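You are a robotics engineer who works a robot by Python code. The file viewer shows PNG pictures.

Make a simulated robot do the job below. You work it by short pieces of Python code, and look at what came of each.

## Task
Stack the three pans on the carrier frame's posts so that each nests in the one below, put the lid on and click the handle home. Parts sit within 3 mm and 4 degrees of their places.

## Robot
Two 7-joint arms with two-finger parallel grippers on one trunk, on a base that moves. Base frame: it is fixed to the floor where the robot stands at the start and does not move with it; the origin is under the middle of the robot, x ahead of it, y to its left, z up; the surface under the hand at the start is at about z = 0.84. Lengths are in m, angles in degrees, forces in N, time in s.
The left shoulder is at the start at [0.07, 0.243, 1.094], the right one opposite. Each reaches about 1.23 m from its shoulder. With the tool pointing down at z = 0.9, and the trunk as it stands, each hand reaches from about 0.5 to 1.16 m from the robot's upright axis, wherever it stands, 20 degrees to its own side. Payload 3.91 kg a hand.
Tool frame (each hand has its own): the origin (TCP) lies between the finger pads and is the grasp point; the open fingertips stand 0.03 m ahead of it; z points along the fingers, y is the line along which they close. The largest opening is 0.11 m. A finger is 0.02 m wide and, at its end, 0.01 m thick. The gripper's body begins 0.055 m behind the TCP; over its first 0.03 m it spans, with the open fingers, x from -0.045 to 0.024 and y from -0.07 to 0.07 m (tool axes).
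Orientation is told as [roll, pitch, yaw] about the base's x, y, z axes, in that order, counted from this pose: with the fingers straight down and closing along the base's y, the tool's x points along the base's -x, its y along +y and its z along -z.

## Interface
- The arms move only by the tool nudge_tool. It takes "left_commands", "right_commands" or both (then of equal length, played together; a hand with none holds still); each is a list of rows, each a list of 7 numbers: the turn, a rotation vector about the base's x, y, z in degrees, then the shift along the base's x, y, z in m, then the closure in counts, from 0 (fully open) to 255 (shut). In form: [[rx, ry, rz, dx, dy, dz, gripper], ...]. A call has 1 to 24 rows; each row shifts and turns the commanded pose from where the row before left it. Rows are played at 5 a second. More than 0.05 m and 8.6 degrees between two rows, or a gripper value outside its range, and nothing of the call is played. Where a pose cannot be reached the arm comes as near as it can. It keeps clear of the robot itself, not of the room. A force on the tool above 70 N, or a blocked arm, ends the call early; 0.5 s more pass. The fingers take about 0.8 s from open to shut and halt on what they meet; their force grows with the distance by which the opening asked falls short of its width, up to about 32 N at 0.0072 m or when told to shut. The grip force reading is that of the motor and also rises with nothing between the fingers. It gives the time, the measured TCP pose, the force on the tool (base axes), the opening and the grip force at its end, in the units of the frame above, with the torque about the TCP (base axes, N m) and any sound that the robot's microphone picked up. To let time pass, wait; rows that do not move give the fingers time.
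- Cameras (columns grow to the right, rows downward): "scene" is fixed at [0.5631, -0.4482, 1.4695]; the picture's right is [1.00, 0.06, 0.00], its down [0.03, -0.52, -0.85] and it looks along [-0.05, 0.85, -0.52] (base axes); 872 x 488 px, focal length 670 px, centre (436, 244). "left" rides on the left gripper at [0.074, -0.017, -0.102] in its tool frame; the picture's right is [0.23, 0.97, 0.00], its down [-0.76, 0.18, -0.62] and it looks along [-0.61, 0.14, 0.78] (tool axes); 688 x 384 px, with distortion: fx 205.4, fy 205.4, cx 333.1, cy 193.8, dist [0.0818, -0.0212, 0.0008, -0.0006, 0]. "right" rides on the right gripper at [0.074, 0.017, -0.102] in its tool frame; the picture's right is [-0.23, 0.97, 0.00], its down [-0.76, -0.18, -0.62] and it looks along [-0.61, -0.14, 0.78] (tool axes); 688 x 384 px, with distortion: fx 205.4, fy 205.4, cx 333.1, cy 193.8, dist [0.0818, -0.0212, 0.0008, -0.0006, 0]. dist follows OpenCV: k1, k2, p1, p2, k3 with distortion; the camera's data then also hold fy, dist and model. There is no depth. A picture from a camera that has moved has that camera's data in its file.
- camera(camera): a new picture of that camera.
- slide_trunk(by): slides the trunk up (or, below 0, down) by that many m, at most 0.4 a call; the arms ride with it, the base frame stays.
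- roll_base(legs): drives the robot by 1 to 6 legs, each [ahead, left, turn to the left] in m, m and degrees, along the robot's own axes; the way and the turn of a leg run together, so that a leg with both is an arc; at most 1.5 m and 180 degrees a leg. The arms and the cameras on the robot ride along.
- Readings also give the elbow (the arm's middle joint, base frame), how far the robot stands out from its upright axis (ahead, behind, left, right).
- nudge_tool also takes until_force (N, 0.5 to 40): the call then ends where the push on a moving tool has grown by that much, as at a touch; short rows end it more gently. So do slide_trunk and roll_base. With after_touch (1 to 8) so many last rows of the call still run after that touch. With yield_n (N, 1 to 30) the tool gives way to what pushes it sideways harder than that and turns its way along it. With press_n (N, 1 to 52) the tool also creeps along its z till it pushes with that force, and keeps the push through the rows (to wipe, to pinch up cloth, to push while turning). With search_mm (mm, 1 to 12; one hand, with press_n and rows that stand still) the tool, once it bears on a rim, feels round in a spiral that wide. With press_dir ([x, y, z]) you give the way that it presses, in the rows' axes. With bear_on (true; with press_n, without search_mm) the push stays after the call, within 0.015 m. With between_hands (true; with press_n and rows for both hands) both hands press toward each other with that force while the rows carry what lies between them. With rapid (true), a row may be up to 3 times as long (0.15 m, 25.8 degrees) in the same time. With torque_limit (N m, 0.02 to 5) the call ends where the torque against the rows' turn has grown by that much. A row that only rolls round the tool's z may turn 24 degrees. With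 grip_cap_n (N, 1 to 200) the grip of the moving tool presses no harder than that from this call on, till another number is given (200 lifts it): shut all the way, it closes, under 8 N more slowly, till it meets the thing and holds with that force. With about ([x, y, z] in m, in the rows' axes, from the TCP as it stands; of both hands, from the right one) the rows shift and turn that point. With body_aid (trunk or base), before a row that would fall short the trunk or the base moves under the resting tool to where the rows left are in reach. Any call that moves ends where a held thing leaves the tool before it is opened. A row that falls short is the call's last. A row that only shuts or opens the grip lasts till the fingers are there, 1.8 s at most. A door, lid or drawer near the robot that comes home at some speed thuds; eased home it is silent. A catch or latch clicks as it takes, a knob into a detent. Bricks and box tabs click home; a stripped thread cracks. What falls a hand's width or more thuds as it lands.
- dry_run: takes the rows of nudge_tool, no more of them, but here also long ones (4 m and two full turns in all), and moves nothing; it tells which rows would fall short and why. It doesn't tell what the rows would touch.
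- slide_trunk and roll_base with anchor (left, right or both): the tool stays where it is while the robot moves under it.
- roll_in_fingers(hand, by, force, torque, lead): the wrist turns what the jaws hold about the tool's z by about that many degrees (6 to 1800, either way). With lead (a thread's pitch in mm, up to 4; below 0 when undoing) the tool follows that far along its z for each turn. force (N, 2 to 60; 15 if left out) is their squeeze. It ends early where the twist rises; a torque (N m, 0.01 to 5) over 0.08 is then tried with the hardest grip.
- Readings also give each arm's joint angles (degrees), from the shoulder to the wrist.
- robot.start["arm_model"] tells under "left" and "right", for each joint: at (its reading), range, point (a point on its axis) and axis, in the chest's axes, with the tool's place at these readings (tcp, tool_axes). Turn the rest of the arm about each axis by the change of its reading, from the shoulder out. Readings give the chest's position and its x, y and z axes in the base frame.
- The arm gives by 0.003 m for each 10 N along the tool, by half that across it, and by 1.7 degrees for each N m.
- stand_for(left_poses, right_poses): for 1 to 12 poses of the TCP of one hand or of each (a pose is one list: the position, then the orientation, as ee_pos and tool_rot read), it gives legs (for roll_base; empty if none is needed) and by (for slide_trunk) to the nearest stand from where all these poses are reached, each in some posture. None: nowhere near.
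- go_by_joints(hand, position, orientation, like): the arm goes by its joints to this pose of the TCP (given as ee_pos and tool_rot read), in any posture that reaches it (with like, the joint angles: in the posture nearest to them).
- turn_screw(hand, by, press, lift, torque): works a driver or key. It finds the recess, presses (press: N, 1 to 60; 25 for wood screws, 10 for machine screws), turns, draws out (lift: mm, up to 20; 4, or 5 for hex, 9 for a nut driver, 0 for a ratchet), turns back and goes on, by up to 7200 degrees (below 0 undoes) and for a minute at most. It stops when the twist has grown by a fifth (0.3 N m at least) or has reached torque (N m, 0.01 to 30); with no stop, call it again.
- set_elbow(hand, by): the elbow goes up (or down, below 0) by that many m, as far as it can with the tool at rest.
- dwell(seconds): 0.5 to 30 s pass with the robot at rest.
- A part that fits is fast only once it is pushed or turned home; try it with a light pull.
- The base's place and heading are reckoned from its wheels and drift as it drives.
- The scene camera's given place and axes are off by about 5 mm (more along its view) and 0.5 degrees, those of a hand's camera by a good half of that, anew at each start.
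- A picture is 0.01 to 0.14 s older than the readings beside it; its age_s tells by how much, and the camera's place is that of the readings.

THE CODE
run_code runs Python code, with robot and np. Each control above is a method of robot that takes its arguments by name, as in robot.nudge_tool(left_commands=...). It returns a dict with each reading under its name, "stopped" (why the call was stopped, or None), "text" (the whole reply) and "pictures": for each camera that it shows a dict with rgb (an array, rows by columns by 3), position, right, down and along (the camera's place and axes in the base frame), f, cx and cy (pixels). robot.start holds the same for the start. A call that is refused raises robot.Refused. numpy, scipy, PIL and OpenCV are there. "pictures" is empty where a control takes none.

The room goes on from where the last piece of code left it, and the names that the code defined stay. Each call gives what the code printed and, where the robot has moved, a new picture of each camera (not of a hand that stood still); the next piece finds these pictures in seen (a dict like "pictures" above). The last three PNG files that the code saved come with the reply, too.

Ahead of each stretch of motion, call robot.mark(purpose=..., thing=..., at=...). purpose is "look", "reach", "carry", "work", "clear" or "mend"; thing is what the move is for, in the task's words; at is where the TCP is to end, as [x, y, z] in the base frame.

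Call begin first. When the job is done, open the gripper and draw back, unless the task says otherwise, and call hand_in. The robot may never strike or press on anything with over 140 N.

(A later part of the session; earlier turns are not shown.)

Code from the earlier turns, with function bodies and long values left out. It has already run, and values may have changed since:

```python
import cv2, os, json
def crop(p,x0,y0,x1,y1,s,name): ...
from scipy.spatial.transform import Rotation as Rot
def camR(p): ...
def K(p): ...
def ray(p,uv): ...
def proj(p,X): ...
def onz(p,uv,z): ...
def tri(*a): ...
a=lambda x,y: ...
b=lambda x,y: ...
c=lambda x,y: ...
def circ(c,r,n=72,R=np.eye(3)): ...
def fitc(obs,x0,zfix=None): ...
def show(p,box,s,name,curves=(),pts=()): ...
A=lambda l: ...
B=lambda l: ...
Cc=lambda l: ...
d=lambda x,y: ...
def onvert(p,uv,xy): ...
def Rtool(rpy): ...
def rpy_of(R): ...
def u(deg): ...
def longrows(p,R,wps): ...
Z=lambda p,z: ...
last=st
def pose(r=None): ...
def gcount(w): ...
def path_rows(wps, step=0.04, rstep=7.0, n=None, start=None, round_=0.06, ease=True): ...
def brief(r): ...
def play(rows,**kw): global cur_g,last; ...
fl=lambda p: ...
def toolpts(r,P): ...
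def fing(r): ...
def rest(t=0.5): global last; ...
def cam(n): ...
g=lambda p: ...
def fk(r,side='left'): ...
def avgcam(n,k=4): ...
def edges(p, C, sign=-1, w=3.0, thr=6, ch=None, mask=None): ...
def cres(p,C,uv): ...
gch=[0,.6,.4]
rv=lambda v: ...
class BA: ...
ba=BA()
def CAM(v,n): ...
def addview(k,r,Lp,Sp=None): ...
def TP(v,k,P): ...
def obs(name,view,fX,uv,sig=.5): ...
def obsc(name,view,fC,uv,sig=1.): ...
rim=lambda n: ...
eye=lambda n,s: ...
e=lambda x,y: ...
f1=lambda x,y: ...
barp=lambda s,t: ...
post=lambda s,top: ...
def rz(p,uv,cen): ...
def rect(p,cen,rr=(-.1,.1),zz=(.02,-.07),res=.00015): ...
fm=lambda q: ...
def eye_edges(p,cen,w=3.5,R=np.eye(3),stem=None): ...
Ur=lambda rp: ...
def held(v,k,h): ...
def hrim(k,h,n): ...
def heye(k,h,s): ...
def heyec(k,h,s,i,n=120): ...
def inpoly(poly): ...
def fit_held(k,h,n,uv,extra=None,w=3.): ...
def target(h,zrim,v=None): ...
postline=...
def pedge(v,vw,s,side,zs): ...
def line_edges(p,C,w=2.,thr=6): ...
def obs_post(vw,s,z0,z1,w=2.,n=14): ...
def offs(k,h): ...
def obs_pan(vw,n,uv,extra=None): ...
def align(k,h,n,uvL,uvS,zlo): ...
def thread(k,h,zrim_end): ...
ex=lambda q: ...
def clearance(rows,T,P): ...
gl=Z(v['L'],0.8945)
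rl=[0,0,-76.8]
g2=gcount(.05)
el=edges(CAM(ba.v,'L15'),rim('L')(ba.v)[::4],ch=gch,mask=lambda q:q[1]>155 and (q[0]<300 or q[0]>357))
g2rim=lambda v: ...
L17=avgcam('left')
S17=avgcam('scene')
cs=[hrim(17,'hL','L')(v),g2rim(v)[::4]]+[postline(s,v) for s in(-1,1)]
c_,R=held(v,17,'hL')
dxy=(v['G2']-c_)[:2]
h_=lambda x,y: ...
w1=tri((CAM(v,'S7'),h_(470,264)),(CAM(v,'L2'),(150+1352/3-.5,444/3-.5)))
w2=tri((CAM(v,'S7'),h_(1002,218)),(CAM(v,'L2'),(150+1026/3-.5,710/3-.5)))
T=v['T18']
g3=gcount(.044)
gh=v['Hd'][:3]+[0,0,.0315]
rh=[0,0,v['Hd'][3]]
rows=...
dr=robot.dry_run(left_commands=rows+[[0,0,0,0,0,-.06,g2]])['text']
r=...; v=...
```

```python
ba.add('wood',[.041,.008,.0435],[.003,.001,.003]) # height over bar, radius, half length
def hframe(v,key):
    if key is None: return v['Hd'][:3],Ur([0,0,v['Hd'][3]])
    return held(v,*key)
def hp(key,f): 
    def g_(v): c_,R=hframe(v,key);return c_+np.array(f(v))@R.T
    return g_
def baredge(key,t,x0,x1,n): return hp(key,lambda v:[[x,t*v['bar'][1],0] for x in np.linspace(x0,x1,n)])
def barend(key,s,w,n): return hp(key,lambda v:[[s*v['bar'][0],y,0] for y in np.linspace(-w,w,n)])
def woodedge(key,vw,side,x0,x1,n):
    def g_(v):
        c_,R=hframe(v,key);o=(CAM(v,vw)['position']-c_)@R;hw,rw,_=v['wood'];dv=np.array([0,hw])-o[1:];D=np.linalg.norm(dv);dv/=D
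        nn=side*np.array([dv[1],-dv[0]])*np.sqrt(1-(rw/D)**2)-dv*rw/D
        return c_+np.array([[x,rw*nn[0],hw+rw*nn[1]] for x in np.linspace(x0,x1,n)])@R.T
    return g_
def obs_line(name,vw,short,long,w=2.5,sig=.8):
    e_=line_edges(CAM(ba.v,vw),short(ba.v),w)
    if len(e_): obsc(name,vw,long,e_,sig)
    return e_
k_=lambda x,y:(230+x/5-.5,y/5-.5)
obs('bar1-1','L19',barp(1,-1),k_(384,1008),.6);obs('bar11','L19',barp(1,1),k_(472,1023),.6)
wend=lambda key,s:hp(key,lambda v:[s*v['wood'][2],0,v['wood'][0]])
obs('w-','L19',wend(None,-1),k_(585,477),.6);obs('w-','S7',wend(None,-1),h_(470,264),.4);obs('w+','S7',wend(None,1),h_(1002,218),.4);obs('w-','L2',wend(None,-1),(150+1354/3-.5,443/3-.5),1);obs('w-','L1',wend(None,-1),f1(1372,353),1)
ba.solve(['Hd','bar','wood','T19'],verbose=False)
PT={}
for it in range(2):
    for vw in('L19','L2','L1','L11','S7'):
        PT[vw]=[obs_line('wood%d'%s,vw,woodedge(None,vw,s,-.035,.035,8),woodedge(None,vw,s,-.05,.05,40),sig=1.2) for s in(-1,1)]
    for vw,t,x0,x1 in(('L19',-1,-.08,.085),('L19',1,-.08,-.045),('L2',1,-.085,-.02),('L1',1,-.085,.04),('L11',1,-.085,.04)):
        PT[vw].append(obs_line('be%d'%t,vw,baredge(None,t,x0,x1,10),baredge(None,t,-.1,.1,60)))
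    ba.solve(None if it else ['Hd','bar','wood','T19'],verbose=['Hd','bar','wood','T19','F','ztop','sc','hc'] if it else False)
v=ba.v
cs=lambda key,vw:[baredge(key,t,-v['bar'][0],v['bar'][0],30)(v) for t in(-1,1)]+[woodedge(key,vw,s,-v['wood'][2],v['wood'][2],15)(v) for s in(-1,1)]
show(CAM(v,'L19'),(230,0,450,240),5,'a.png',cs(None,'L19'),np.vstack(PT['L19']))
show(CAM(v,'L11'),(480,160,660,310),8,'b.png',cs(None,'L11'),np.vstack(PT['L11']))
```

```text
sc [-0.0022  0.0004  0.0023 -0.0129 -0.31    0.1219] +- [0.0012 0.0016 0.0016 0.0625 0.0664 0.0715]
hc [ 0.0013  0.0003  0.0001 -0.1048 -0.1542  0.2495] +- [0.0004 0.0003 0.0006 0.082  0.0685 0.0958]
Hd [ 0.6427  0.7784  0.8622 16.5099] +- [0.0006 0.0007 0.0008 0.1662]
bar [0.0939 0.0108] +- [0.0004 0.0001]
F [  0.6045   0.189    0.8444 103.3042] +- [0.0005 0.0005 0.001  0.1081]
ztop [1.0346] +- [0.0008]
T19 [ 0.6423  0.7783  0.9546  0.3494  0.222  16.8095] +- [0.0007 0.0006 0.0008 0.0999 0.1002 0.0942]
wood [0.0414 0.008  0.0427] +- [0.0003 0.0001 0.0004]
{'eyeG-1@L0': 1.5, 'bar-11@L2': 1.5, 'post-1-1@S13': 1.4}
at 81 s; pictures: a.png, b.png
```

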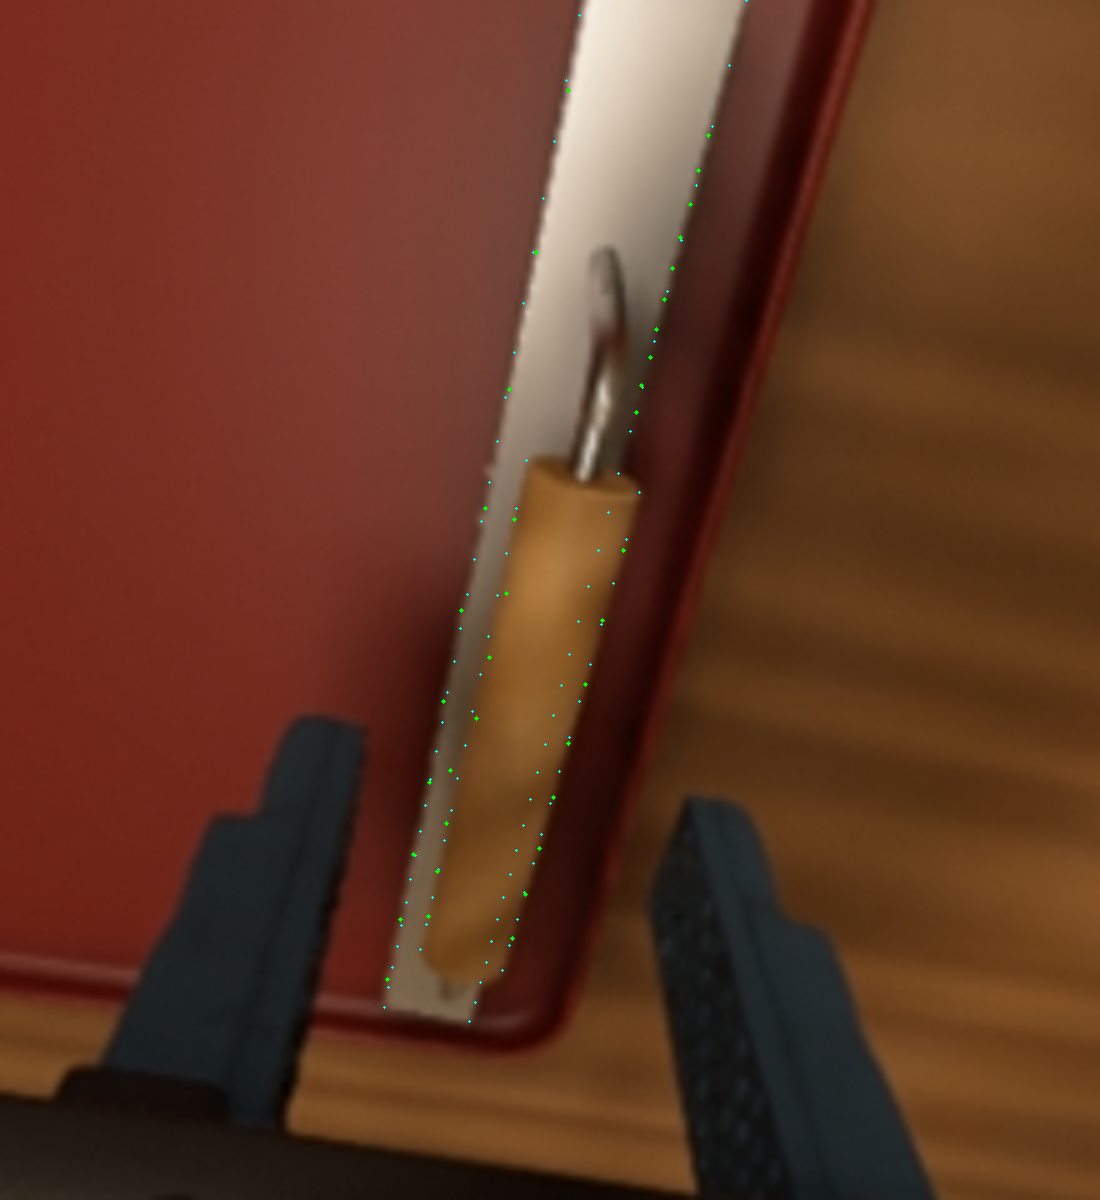

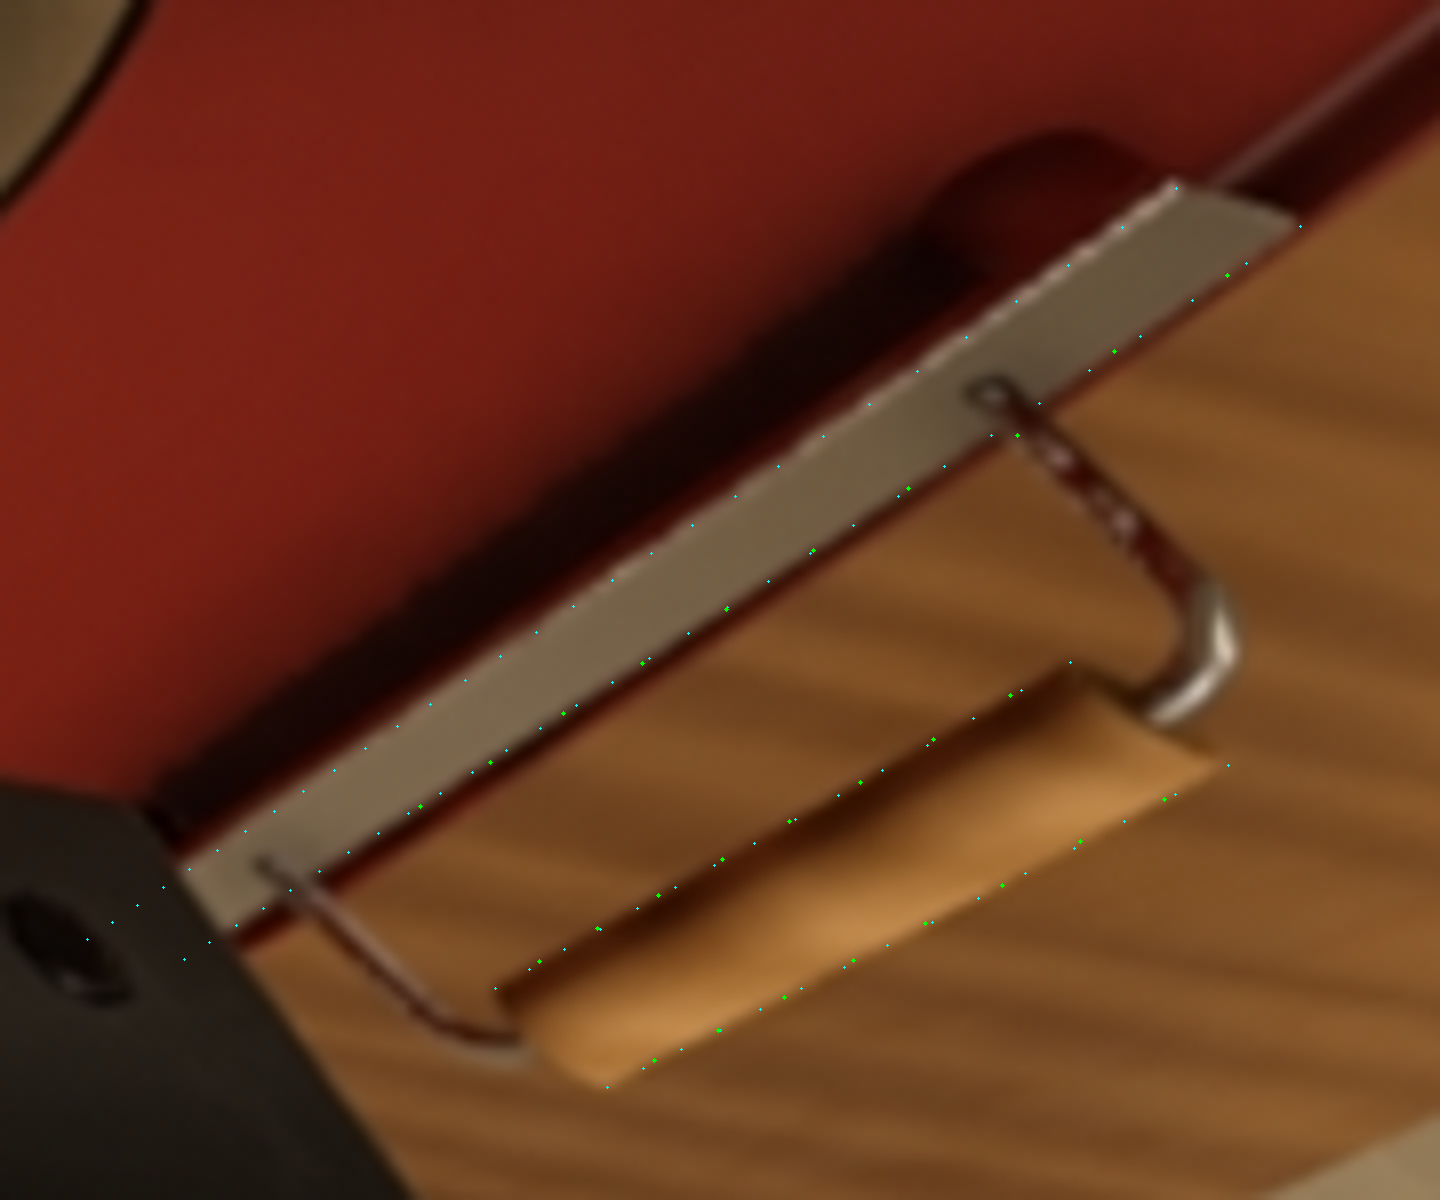

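```python
v=ba.v;T=v['T19']
gh=v['Hd'][:3]+[0,0,.0325];rh=[0,0,v['Hd'][3]]
r=play(path_rows([(gh+[0,0,.03],rh,gcount(.036)),(gh,rh,gcount(.03))],step=.015,start=(T[:3],T[3:]),round_=.01));print(gh)
if not r['stopped'] and r['left_ft_force'][2]<4:
    r=play([[0,0,0,0,0,0,gcount(.02)],[0,0,0,0,0,0,255]])
L20=avgcam('left');S20=avgcam('scene');addview(20,last,L20,S20);v=ba.v
show(CAM(v,'L20'),(230,0,450,240),5,'a.png',cs(None,'L20'))
show(CAM(v,'S20'),(460,140,570,210),12,'b.png',[[barp(s,t)(v) for s in(-1,1) for t in(-1,1)]])
```

```text
stopped None; clock 83.5; left_ee_pos [0.6415, 0.777, 0.8937]; left_tool_rot [0.0, -0.5, 16.3]; left_ft_force [-0.2, 0.0, 0.0]; left_torque [-0.03, 0.01, -0.01]; left_opening 0.0298; left_finger_force 0.0; left_joint angles [-36.9, 94.3, 33.4, 92.7, 92.9, -85.4, 21.4]; left_elbow [0.1338, 0.7777, 1.1222]; left joints allow a turn about the tool's z of [190.0, -150.0]; 
[0.6427 0.7784 0.8947]
stopped None; clock 84.7; left_ee_pos [0.6415, 0.7768, 0.8941]; left_tool_rot [-0.1, -0.4, 16.3]; left_ft_force [-0.1, 0.2, 0.6]; left_torque [0.01, 0.01, 0.0]; left_opening 0.015; left_finger_force 31.7; left_joint angles [-36.9, 94.4, 33.4, 92.7, 93.0, -85.5, 21.4]; left_elbow [0.1338, 0.7777, 1.1222]; left_mean force [-0.11, 0.09, 0.16]; right_mean force [-0.06, 0.02, 0.01]; left joints allow a turn about the tool's z of [190.0, -150.0];
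at 85 s; pictures: scene, left, a.png, b.png
```

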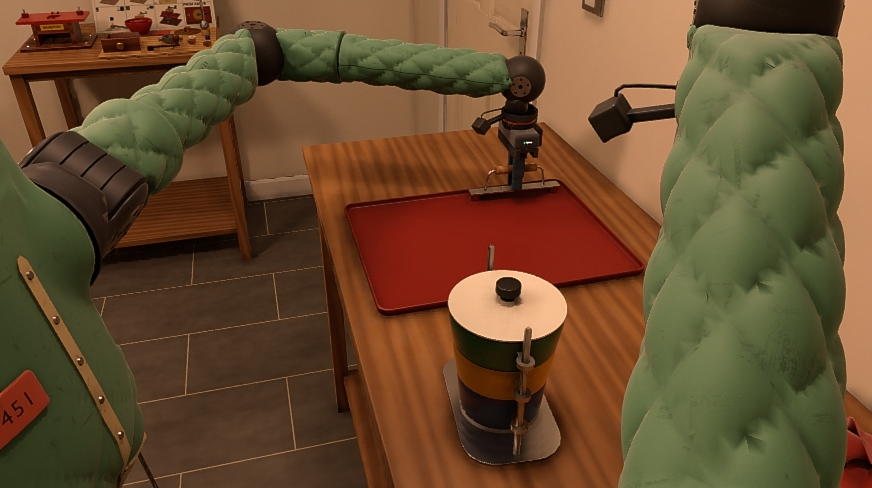

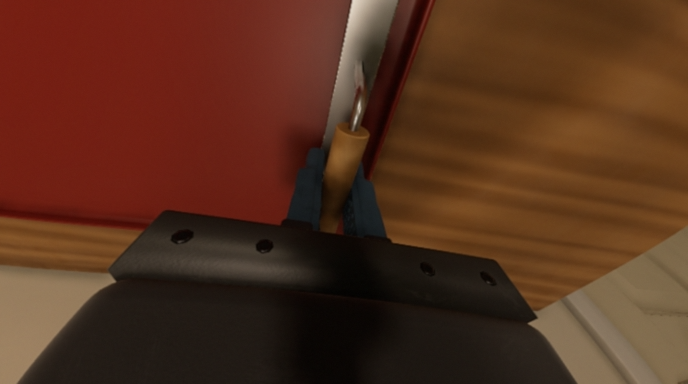

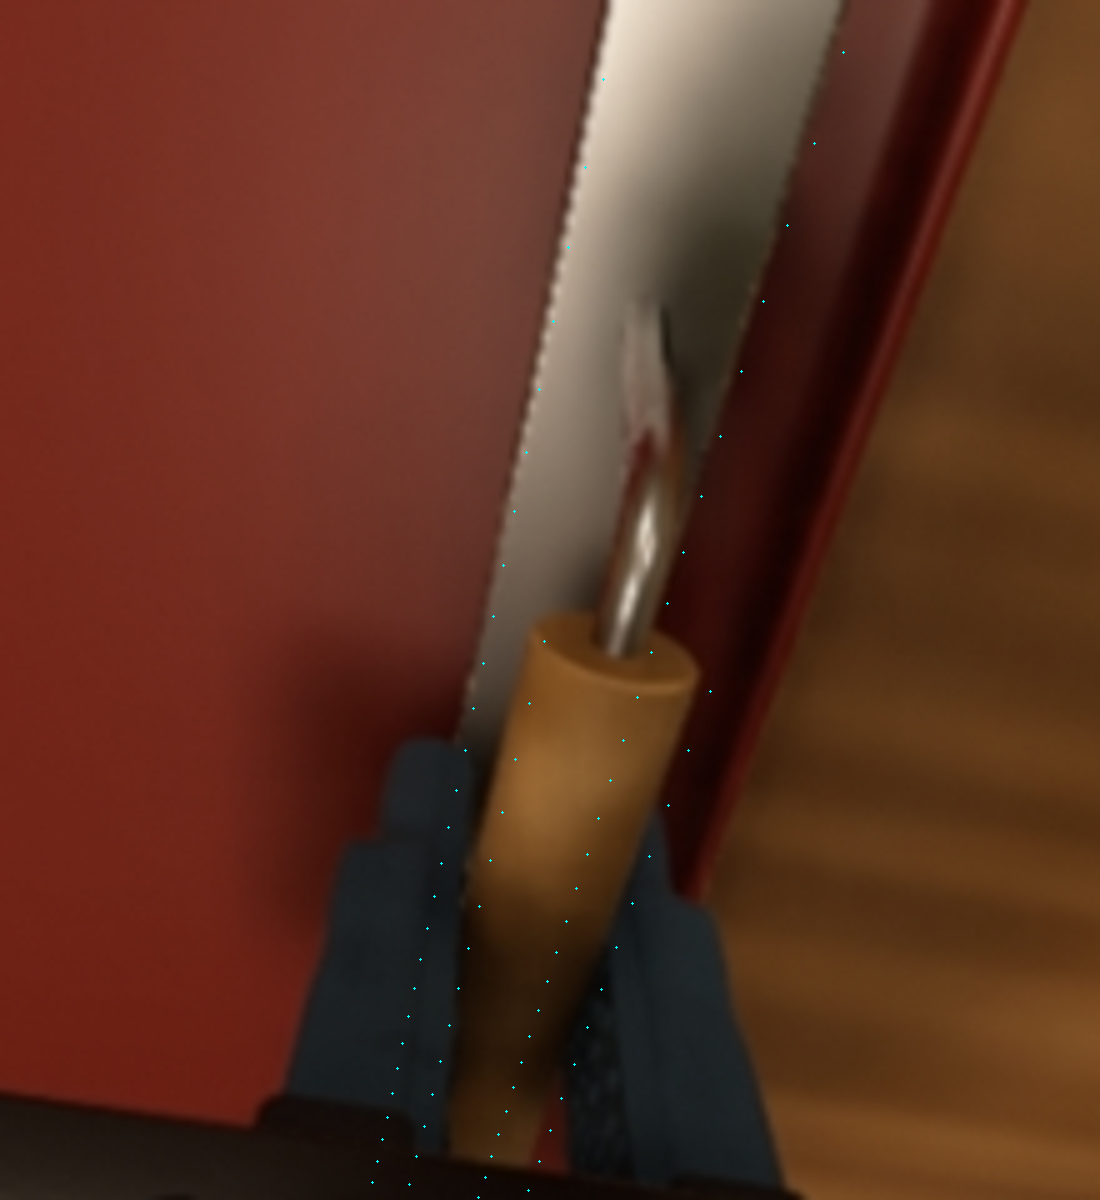

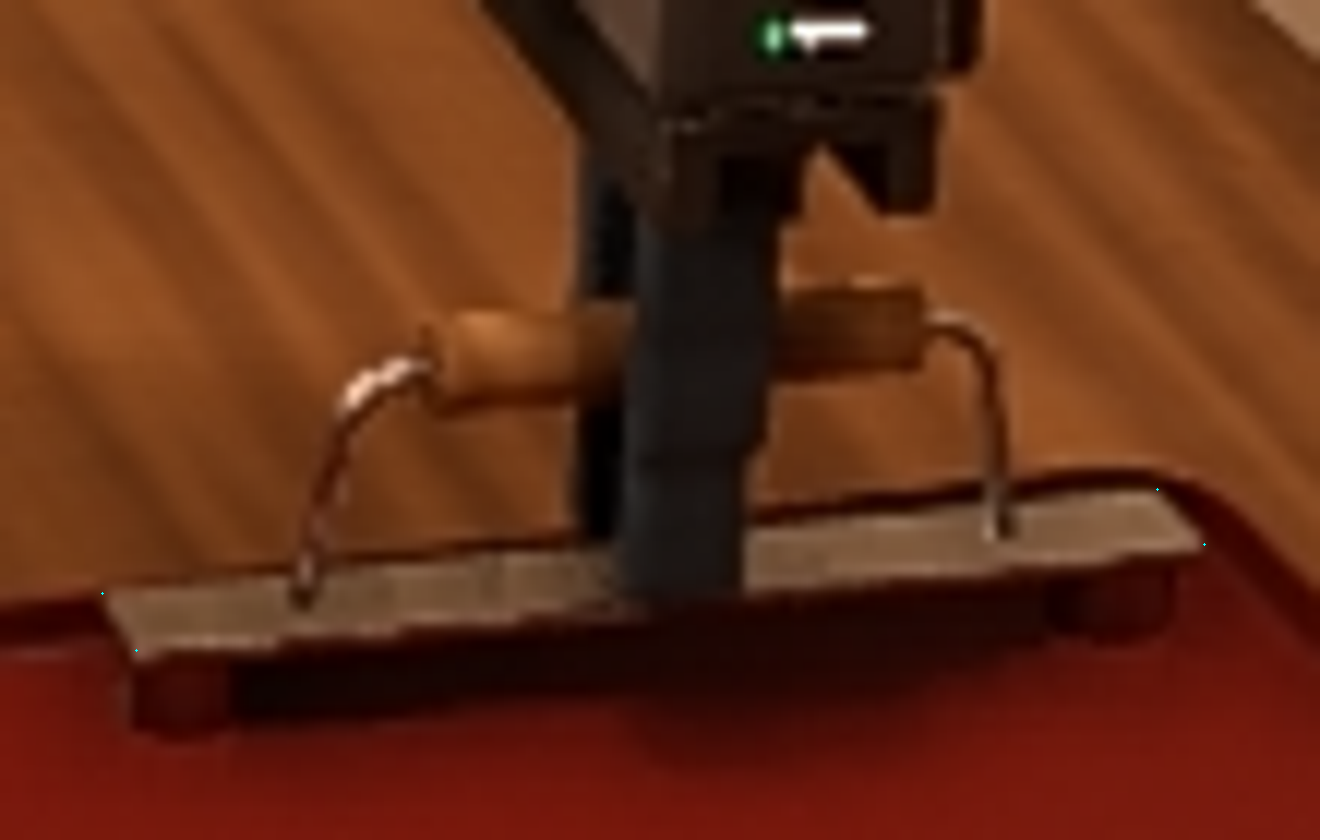

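```python
def fit_handle_L(k,h,uvw):
    vw='L%d'%k;key=(k,h);pts=[]
    obs('w-',vw,wend(key,-1),uvw,.7)
    pts+=[obs_line('wood%d'%s,vw,woodedge(key,vw,s,-.04,-.018,8),woodedge(key,vw,s,-.05,.05,40),w=4) for s in(-1,1)]
    for t,x0,x1 in((-1,-.083,-.02),(1,-.086,-.055)):
        pts.append(obs_line('be%d'%t,vw,baredge(key,t,x0,x1,10),baredge(key,t,-.1,.1,60),w=3.5))
    return np.vstack(pts)
ba.add('hH',[.001,0,-.0317,0,.4,0],[.002,.001,.001,1,.3,1])
for it in range(2):
    pts=fit_handle_L(20,'hH',k_(615,652));ba.solve(['hH'],verbose=bool(it))
v=ba.v;T=v['T20']
pt,rt=target('hH',v['ztop'][0]+.0187+.008);print(pt,rt)
rows=path_rows([(T[:3]+[0,0,.07],T[3:],255),(Z(T[:3]+[-.015,-.25,0],1.125),T[3:]+[0,0,-45],255),(Z(pt,1.135),rt,255),(pt,rt,255)],step=.038,start=(T[:3],T[3:]),round_=.06)
cl=clearance(rows,T,np.array([[x,0,-.051] for x in np.linspace(-.094,.094,20)]));print(len(rows),cl)
dr=robot.dry_run(left_commands=rows)['text'];print(dr)
if dr.startswith('every') and np.abs(v['hH'][3:]).max()<3:
    robot.mark(purpose='carry',thing='handle',at=fl(pt))
    r=play(rows);r=rest()
    L21=avgcam('left');S21=avgcam('scene',6);addview(21,last,L21,S21);v=ba.v;print(v['T21'])
    key=(21,'hH')
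    show(CAM(v,'L21'),(230,0,450,240),5,'a.png',cs(key,'L21')+[circ(v['G2']+[0,0,.003],v['rL'][0])])
    show(CAM(v,'S21'),(450,200,590,360),8,'b.png',cs(key,'S21')+[postline(s,v) for s in(-1,1)])
```

```text
hH [ 0.0007  0.0006 -0.0322  0.6751  0.2793  0.1217] +- [0.0005 0.0003 0.0007 0.3061 0.3068 0.312 ]
{}
[0.6041 0.1898 1.0935] [ -0.6745  -0.2807 -76.8142]
22 [0.481, 0.481, 0.475, 0.457, 0.435, 0.41, 0.38, 0.348, 0.313, 0.277, 0.239, 0.201, 0.163, 0.129, 0.099, 0.075, 0.058, 0.05, 0.048, 0.042, 0.02, 0.008]
every row is in reach
stopped None; clock 90.2; left_ee_pos [0.6049, 0.1921, 1.0925]; left_tool_rot [-0.8, -0.4, -76.7]; left_ft_force [-0.4, 0.6, -1.5]; left_torque [0.03, 0.06, -0.01]; left_opening 0.015; left_finger_force 32.2; left_joint angles [-42.5, 132.6, 57.6, 123.2, 119.0, -78.6, -12.9]; left_elbow [0.3481, 0.6185, 1.3678]; left joints allow a turn about the tool's z of [160.0, -190.0]; 
stopped None; clock 90.7; left_ee_pos [0.6049, 0.1923, 1.0924]; left_tool_rot [-0.8, -0.4, -76.7]; left_ft_force [0.1, 0.2, -0.9]; left_torque [-0.02, 0.02, 0.02]; left_opening 0.015; left_finger_force 32.3; left_joint angles [-42.5, 132.6, 57.6, 123.2, 119.0, -78.6, -12.9]; left_elbow [0.3481, 0.6185, 1.3678]; left_mean force [0.3, 0.13, -1.39]; right_mean force [0.11, -0.38, 0.22]; 
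[  0.6043   0.1911   1.0928  -0.8274  -0.3681 -76.6934]
at 91 s; pictures: scene, left, a.png, b.png
```

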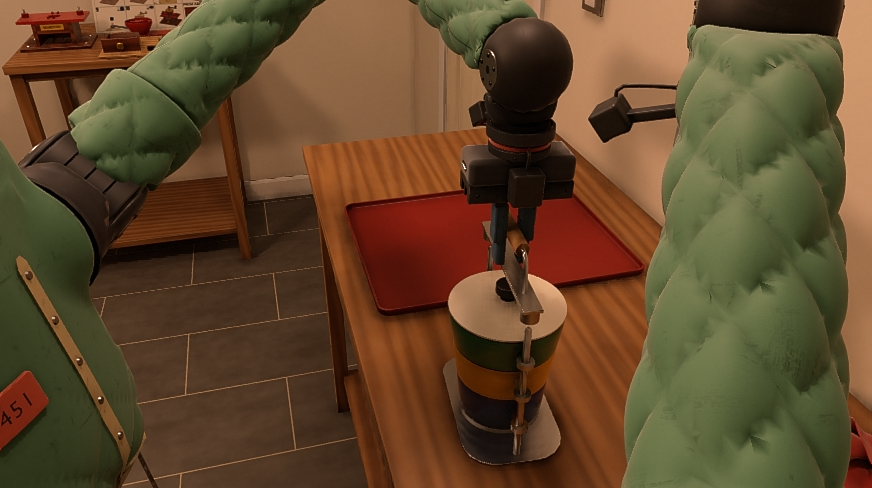

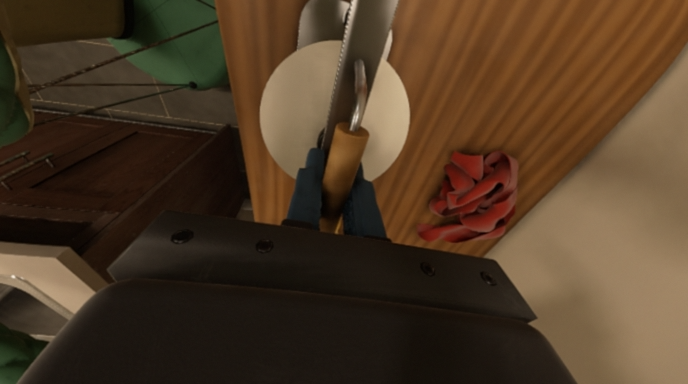

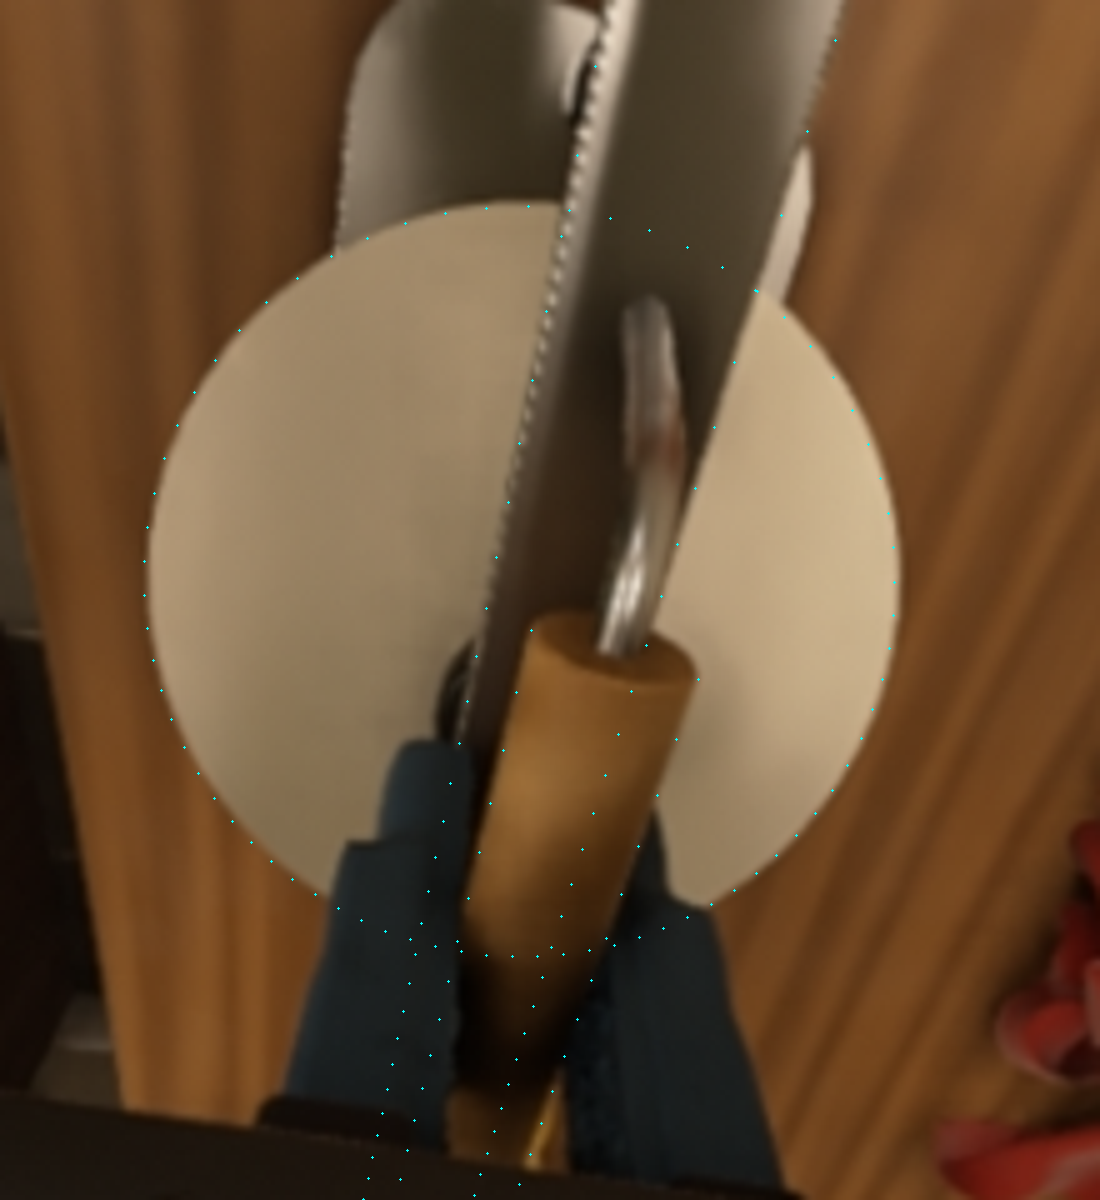

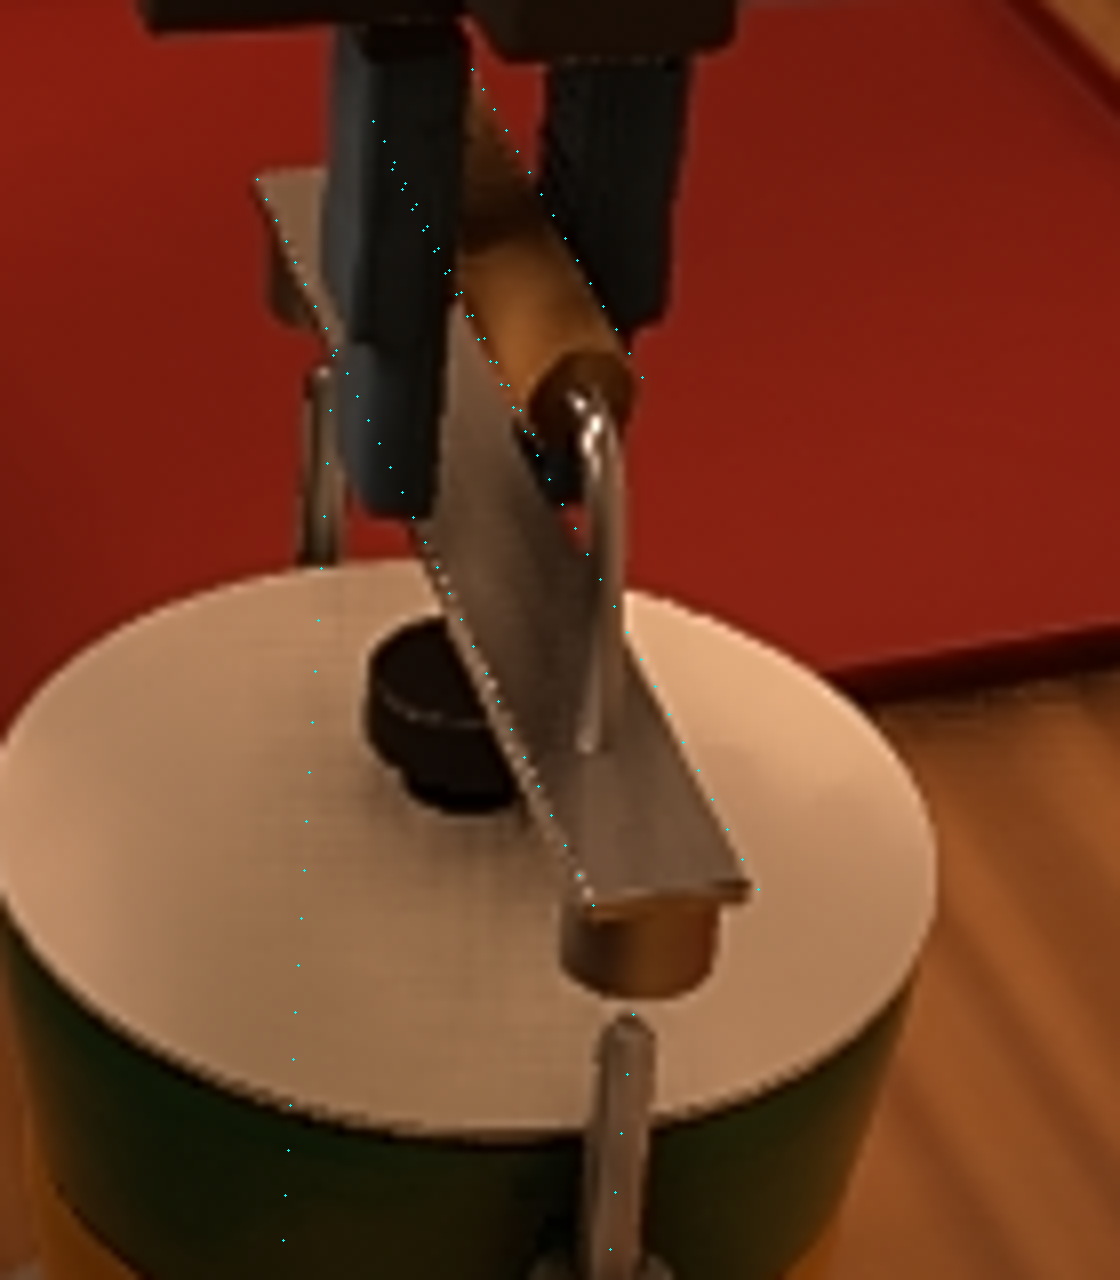

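```python
m_=lambda x,y:(450+x/8-.5,200+y/8-.5)
key=(21,'hH2');ba.add('hH2',ba.v['hH'],[.002,.001,.001,1,.5,1])
ba.add('L2',ba.v['G2']+[0,0,.003],[.0007,.0007,.001]);l2=lambda v:circ(v['L2'],v['rL'][0],240)
ba.add('sock',[.0102,.0187],[.001,.001])
v=ba.v
obsc('lid','S19',l2,edges(CAM(v,'S19'),l2(v)[::3],ch=gch,w=2,mask=lambda q:520<q[0]<536 and q[1]>320))
obsc('lid','L21',l2,edges(CAM(v,'L21'),l2(v)[::3],ch=gch,mask=lambda q:q[1]>174 or (335<q[0]<392 and q[1]<70)))
# the lid as it lay in the hand when seated ties its place to the far post
obsc('lid','L18',l2,edges(CAM(v,'L18'),hrim(18,'hL','L')(v)[::4],ch=gch,mask=lambda q:q[1]>190 or (q[1]<65 and q[0]>340)))
obs('c1','S21',hp(key,lambda v:[-v['bar'][0],-v['bar'][1],0]),m_(251,175),.5)
obs('c2','S21',hp(key,lambda v:[v['bar'][0],-v['bar'][1],0]),m_(586,897),.6)
obs('c3','S21',hp(key,lambda v:[v['bar'][0],v['bar'][1],0]),m_(752,879),.5)
obs('w+','S21',wend(key,1),m_(583,401),.6)
sockc=lambda s:hp(key,lambda v:circ([s*v['H'][0],0,-v['sock'][1]],v['sock'][0],120))
F0=v['F'].copy();ba.t['Fnow']=lambda v:(v['F']-F0)/[.001,.0005,.0001,.3]
for it in range(2):
    v=ba.v
    pl=fit_handle_L(21,'hH2',k_(613,648))
    ps=[obs_line('be-1','S21',baredge(key,-1,-.09,-.045,6),baredge(key,-1,-.1,.1,60),w=2),obs_line('be1','S21',baredge(key,1,.04,.09,8),baredge(key,1,-.1,.1,60),w=2)]
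    es=edges(CAM(v,'S21'),sockc(1)(v)[::4],sign=1,ch=gch,w=2.5,mask=lambda q:q[1]<318);obsc('sock','S21',sockc(1),es,.6);ps.append(es)
    ps+=[obs_post('S21',-1,1.015,1.028,n=8),obs_post('S21',1,1.005,1.028,n=8),obs_post('S19',1,1.005,1.028,n=8),obs_post('S19',-1,1.015,1.028,n=8)]
    obs('pt2','S21',post(-1,1),m_(628,1018),.5)
    ba.solve(['hH2','T21','T18','L2','sock','F'],terms=lambda t:t.startswith(('prior','lid@')) or t=='Fnow' or t.endswith(('@L21','@S21','@S19')),verbose=bool(it))
v=ba.v
for s in(-1,1): print(s,(sockc(s)(v).mean(0)-post(-s,1)(v))*1000)
print(Rot.from_matrix(held(v,*key)[1]).as_euler('xyz',degrees=True))
show(CAM(v,'S21'),(470,210,560,350),10,'b.png',[sockc(s)(v)[::3] for s in(-1,1)]+[postline(s,v) for s in(-1,1)],np.vstack(ps))
```

```text
hH2 [ 0.0003  0.0003 -0.0318  0.6476  0.1505  0.0565] +- [0.0004 0.0002 0.0004 0.1998 0.2483 0.1429]
T21 [  0.6038   0.191    1.0932  -0.7995  -0.3833 -76.6812] +- [0.0002 0.0005 0.0005 0.0948 0.0966 0.0955]
T18 [  0.6048   0.189    1.0467  -0.073    0.304  -76.9019] +- [0.0002 0.0004 0.0004 0.0983 0.0992 0.1   ]
L2 [0.6046 0.1893 1.0043] +- [0.0002 0.0004 0.0003]
sock [0.0103 0.0181] +- [0.0003 0.0005]
F [  0.6044   0.1888   0.8444 103.0823] +- [0.0001 0.0005 0.0001 0.1001]
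{'post1-1@S19': 1.5}
-1 [-1.0199  1.5076  8.3568]
1 [-0.1985  1.7021  9.0299]
[ -0.1522  -0.232  -76.6267]
at 91 s; pictures: b.png
```

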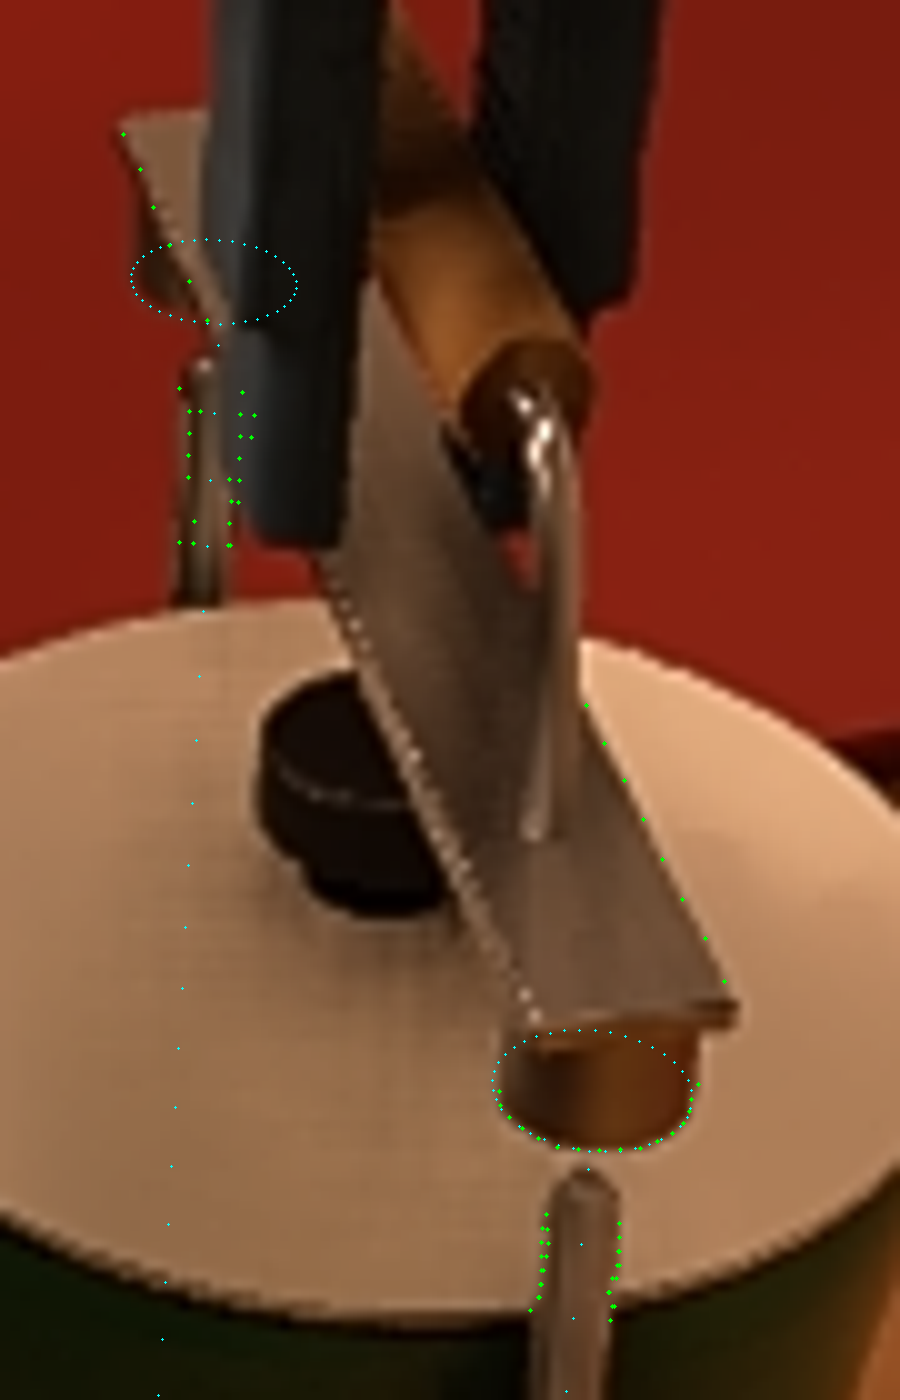

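```python
robot.mark(purpose='work',thing='handle',at=[.604,.1895,1.070])
rows=[[0,0,0,.0002,-.0015,-.003,255]]+[[0,0,0,0,0,-.002,255]]*13
r=play(rows,until_force=8);print(r['text'])
L22=avgcam('left');S22=avgcam('scene',6);addview(22,last,L22,S22);v=ba.v;print(v['T22'],held(v,22,'hH2')[0])
show(CAM(v,'S22'),(470,220,560,370),9,'b.png')
```

```text
stopped stopped in row 14 (left hand): the force on the tool changed by as much as was asked; the commanded pose now lies on the row's line, as far along as the tool got; clock 94.1; left_ee_pos [0.6052, 0.1895, 1.0685]; left_tool_rot [-0.6, -0.4, -76.7]; left_ft_force [-2.6, -0.7, -2.5]; left_torque [0.01, -0.05, -0.02]; left_opening 0.015; left_finger_force 31.5; left_joint angles [-43.6, 132.9, 56.2, 124.1, 117.1, -76.4, -12.2]; left_elbow [0.3517, 0.617, 1.3644]; left joints allow a turn about the tool's z of [160.0, -190.0]; heard snap; stopped in row 14 (left hand) the force on the tool changed by as much as was asked; the commanded pose now lies on the row's line, as far along as the tool got; 
clock: 94.1
left_ee_pos: [0.6052, 0.1895, 1.0685]
left_tool_rot: [-0.6, -0.4, -76.7]
left_ft_force: [-2.6, -0.7, -2.5]
left_torque: [0.01, -0.05, -0.02]
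left_opening: 0.015
left_finger_force: 31.5
left_joint angles: [-43.6, 132.9, 56.2, 124.1, 117.1, -76.4, -12.2]
left_elbow: [0.3517, 0.617, 1.3644]
right_ee_pos: [0.7403, 0.002, 1.1831]
right_tool_rot: [-0.2, 0.1, -0.1]
right_ft_force: [0.0, 0.2, -0.6]
right_torque: [0.0, 0.01, 0.01]
right_opening: 0.1101
right_finger_force: 0.0
right_joint angles: [95.6, 22.9, -65.8, 95.1, -82.3, 115.6, -105.0]
right_elbow: [0.578, -0.4229, 1.1587]
left joints allow a turn about the tool's z of: [160.0, -190.0]
trunk travel left (down, up): [-0.54, 0.4]
robot x, y, heading: [-0.0029, 0.0006, 0.3]
stands out: [0.796, 0.27, 0.714, 0.511]
chest position: [0.0103, 0.0021, 1.0933]
chest axes: [[1.0, 0.0, -0.0094], [0.0, 1.0, -0.0017], [0.0094, 0.0017, 1.0]]
heard: snap
stopped in row 14 (left hand): the force on the tool changed by as much as was asked; the commanded pose now lies on the row's line, as far along as the tool got
[  0.6043   0.1892   1.0686  -0.6668  -0.3434 -76.7365] [0.6044 0.1887 1.0369]
at 94 s; pictures: scene, left, b.png
```

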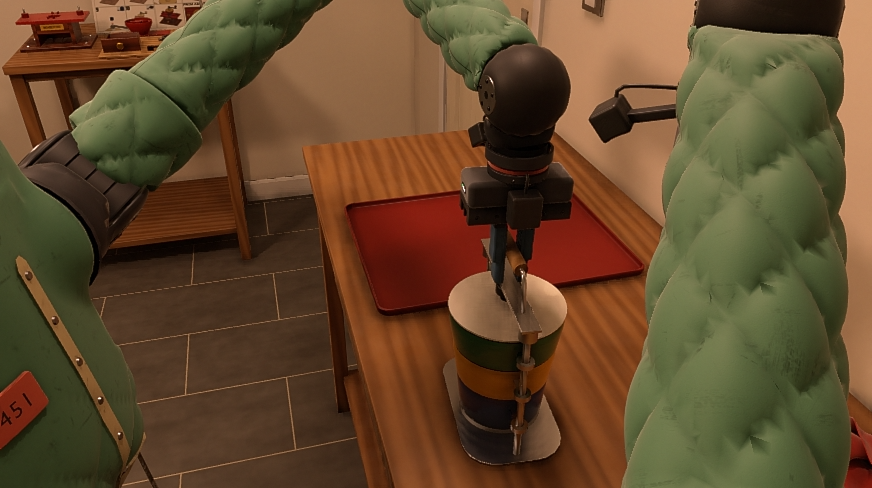

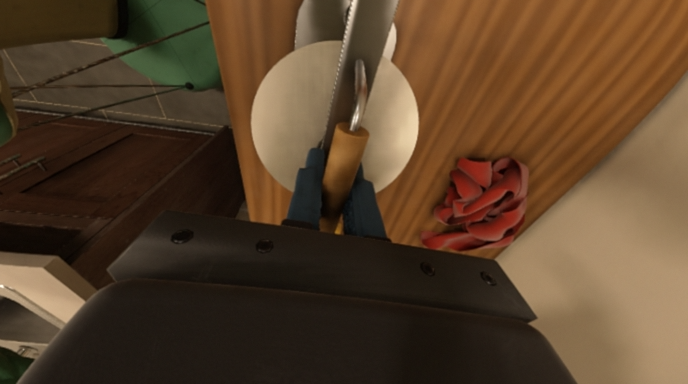

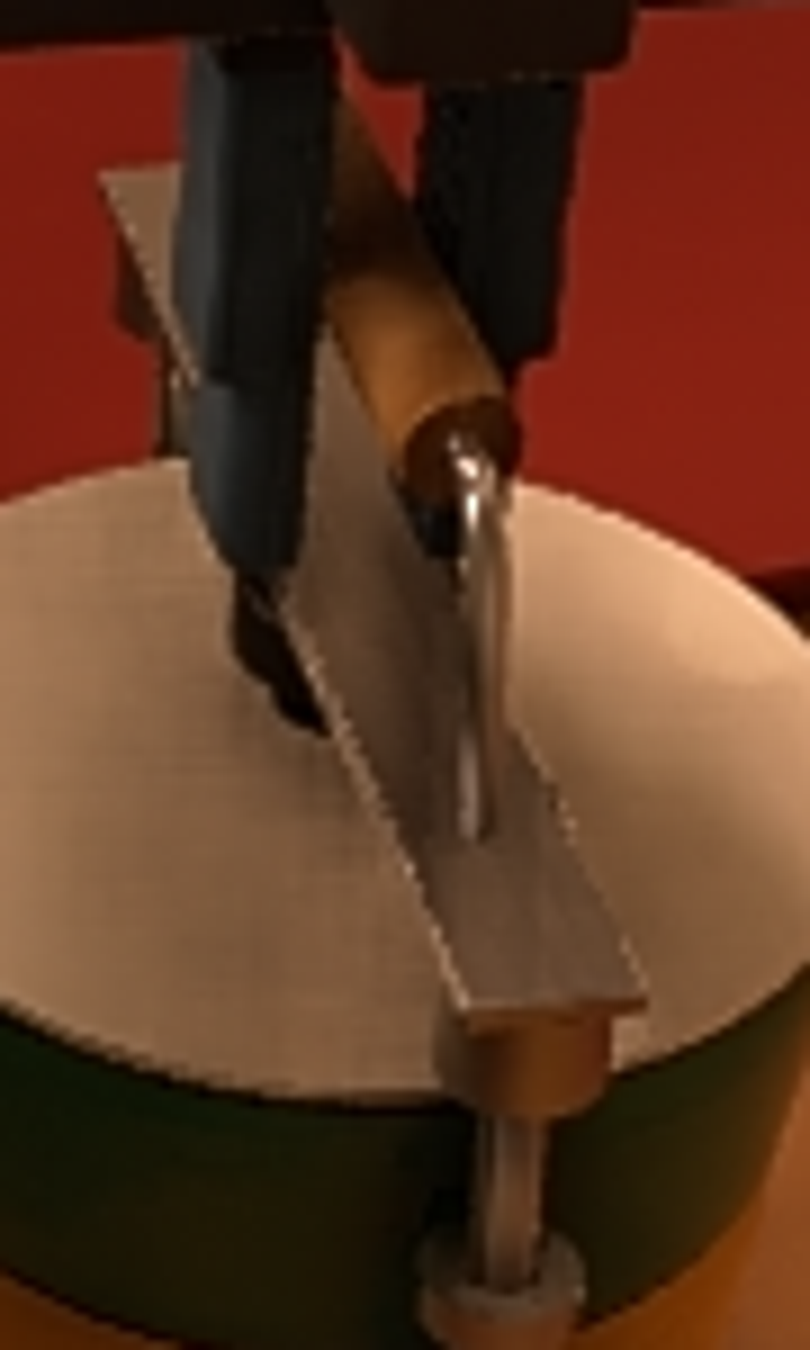

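```python
robot.mark(purpose='work',thing='handle',at=[.604,.1895,1.070])
r=play([[0,0,0,0,0,.0006,255]]*3+[[0,0,0,0,0,0,255]]*3)
L23=avgcam('left');S23=avgcam('scene',6)
for nm,(y0,y1,x0,x1) in dict(near=(322,350,514,546),far=(232,262,474,494),plate=(430,470,450,570)).items():
    print(nm,cv2.phaseCorrelate(g(S22)[y0:y1,x0:x1],g(S23)[y0:y1,x0:x1]))
show(S23,(470,220,560,370),9,'b.png')
```

```text
stopped None; clock 95.4; left_ee_pos [0.6052, 0.1895, 1.0685]; left_tool_rot [-0.6, -0.4, -76.7]; left_ft_force [-3.3, 0.1, -8.0]; left_torque [-0.02, -0.03, -0.01]; left_opening 0.015; left_finger_force 32.0; left_joint angles [-43.5, 132.9, 56.2, 124.2, 117.1, -76.4, -12.2]; left_elbow [0.3539, 0.6181, 1.3634]; left_mean force [-2.09, -0.73, -7.32]; right_mean force [-0.1, 0.15, 0.32]; left joints allow a turn about the tool's z of [160.0, -190.0]; 
near ((-0.06179926690512616, 0.056903576915541265), 0.9542226160566012)
far ((0.1137988677710311, 0.018041614084991053), 1.0153621858358384)
plate ((0.011796150798623728, -0.03135360159228995), 0.9989903994401296)
at 95 s; pictures: scene, b.png
```

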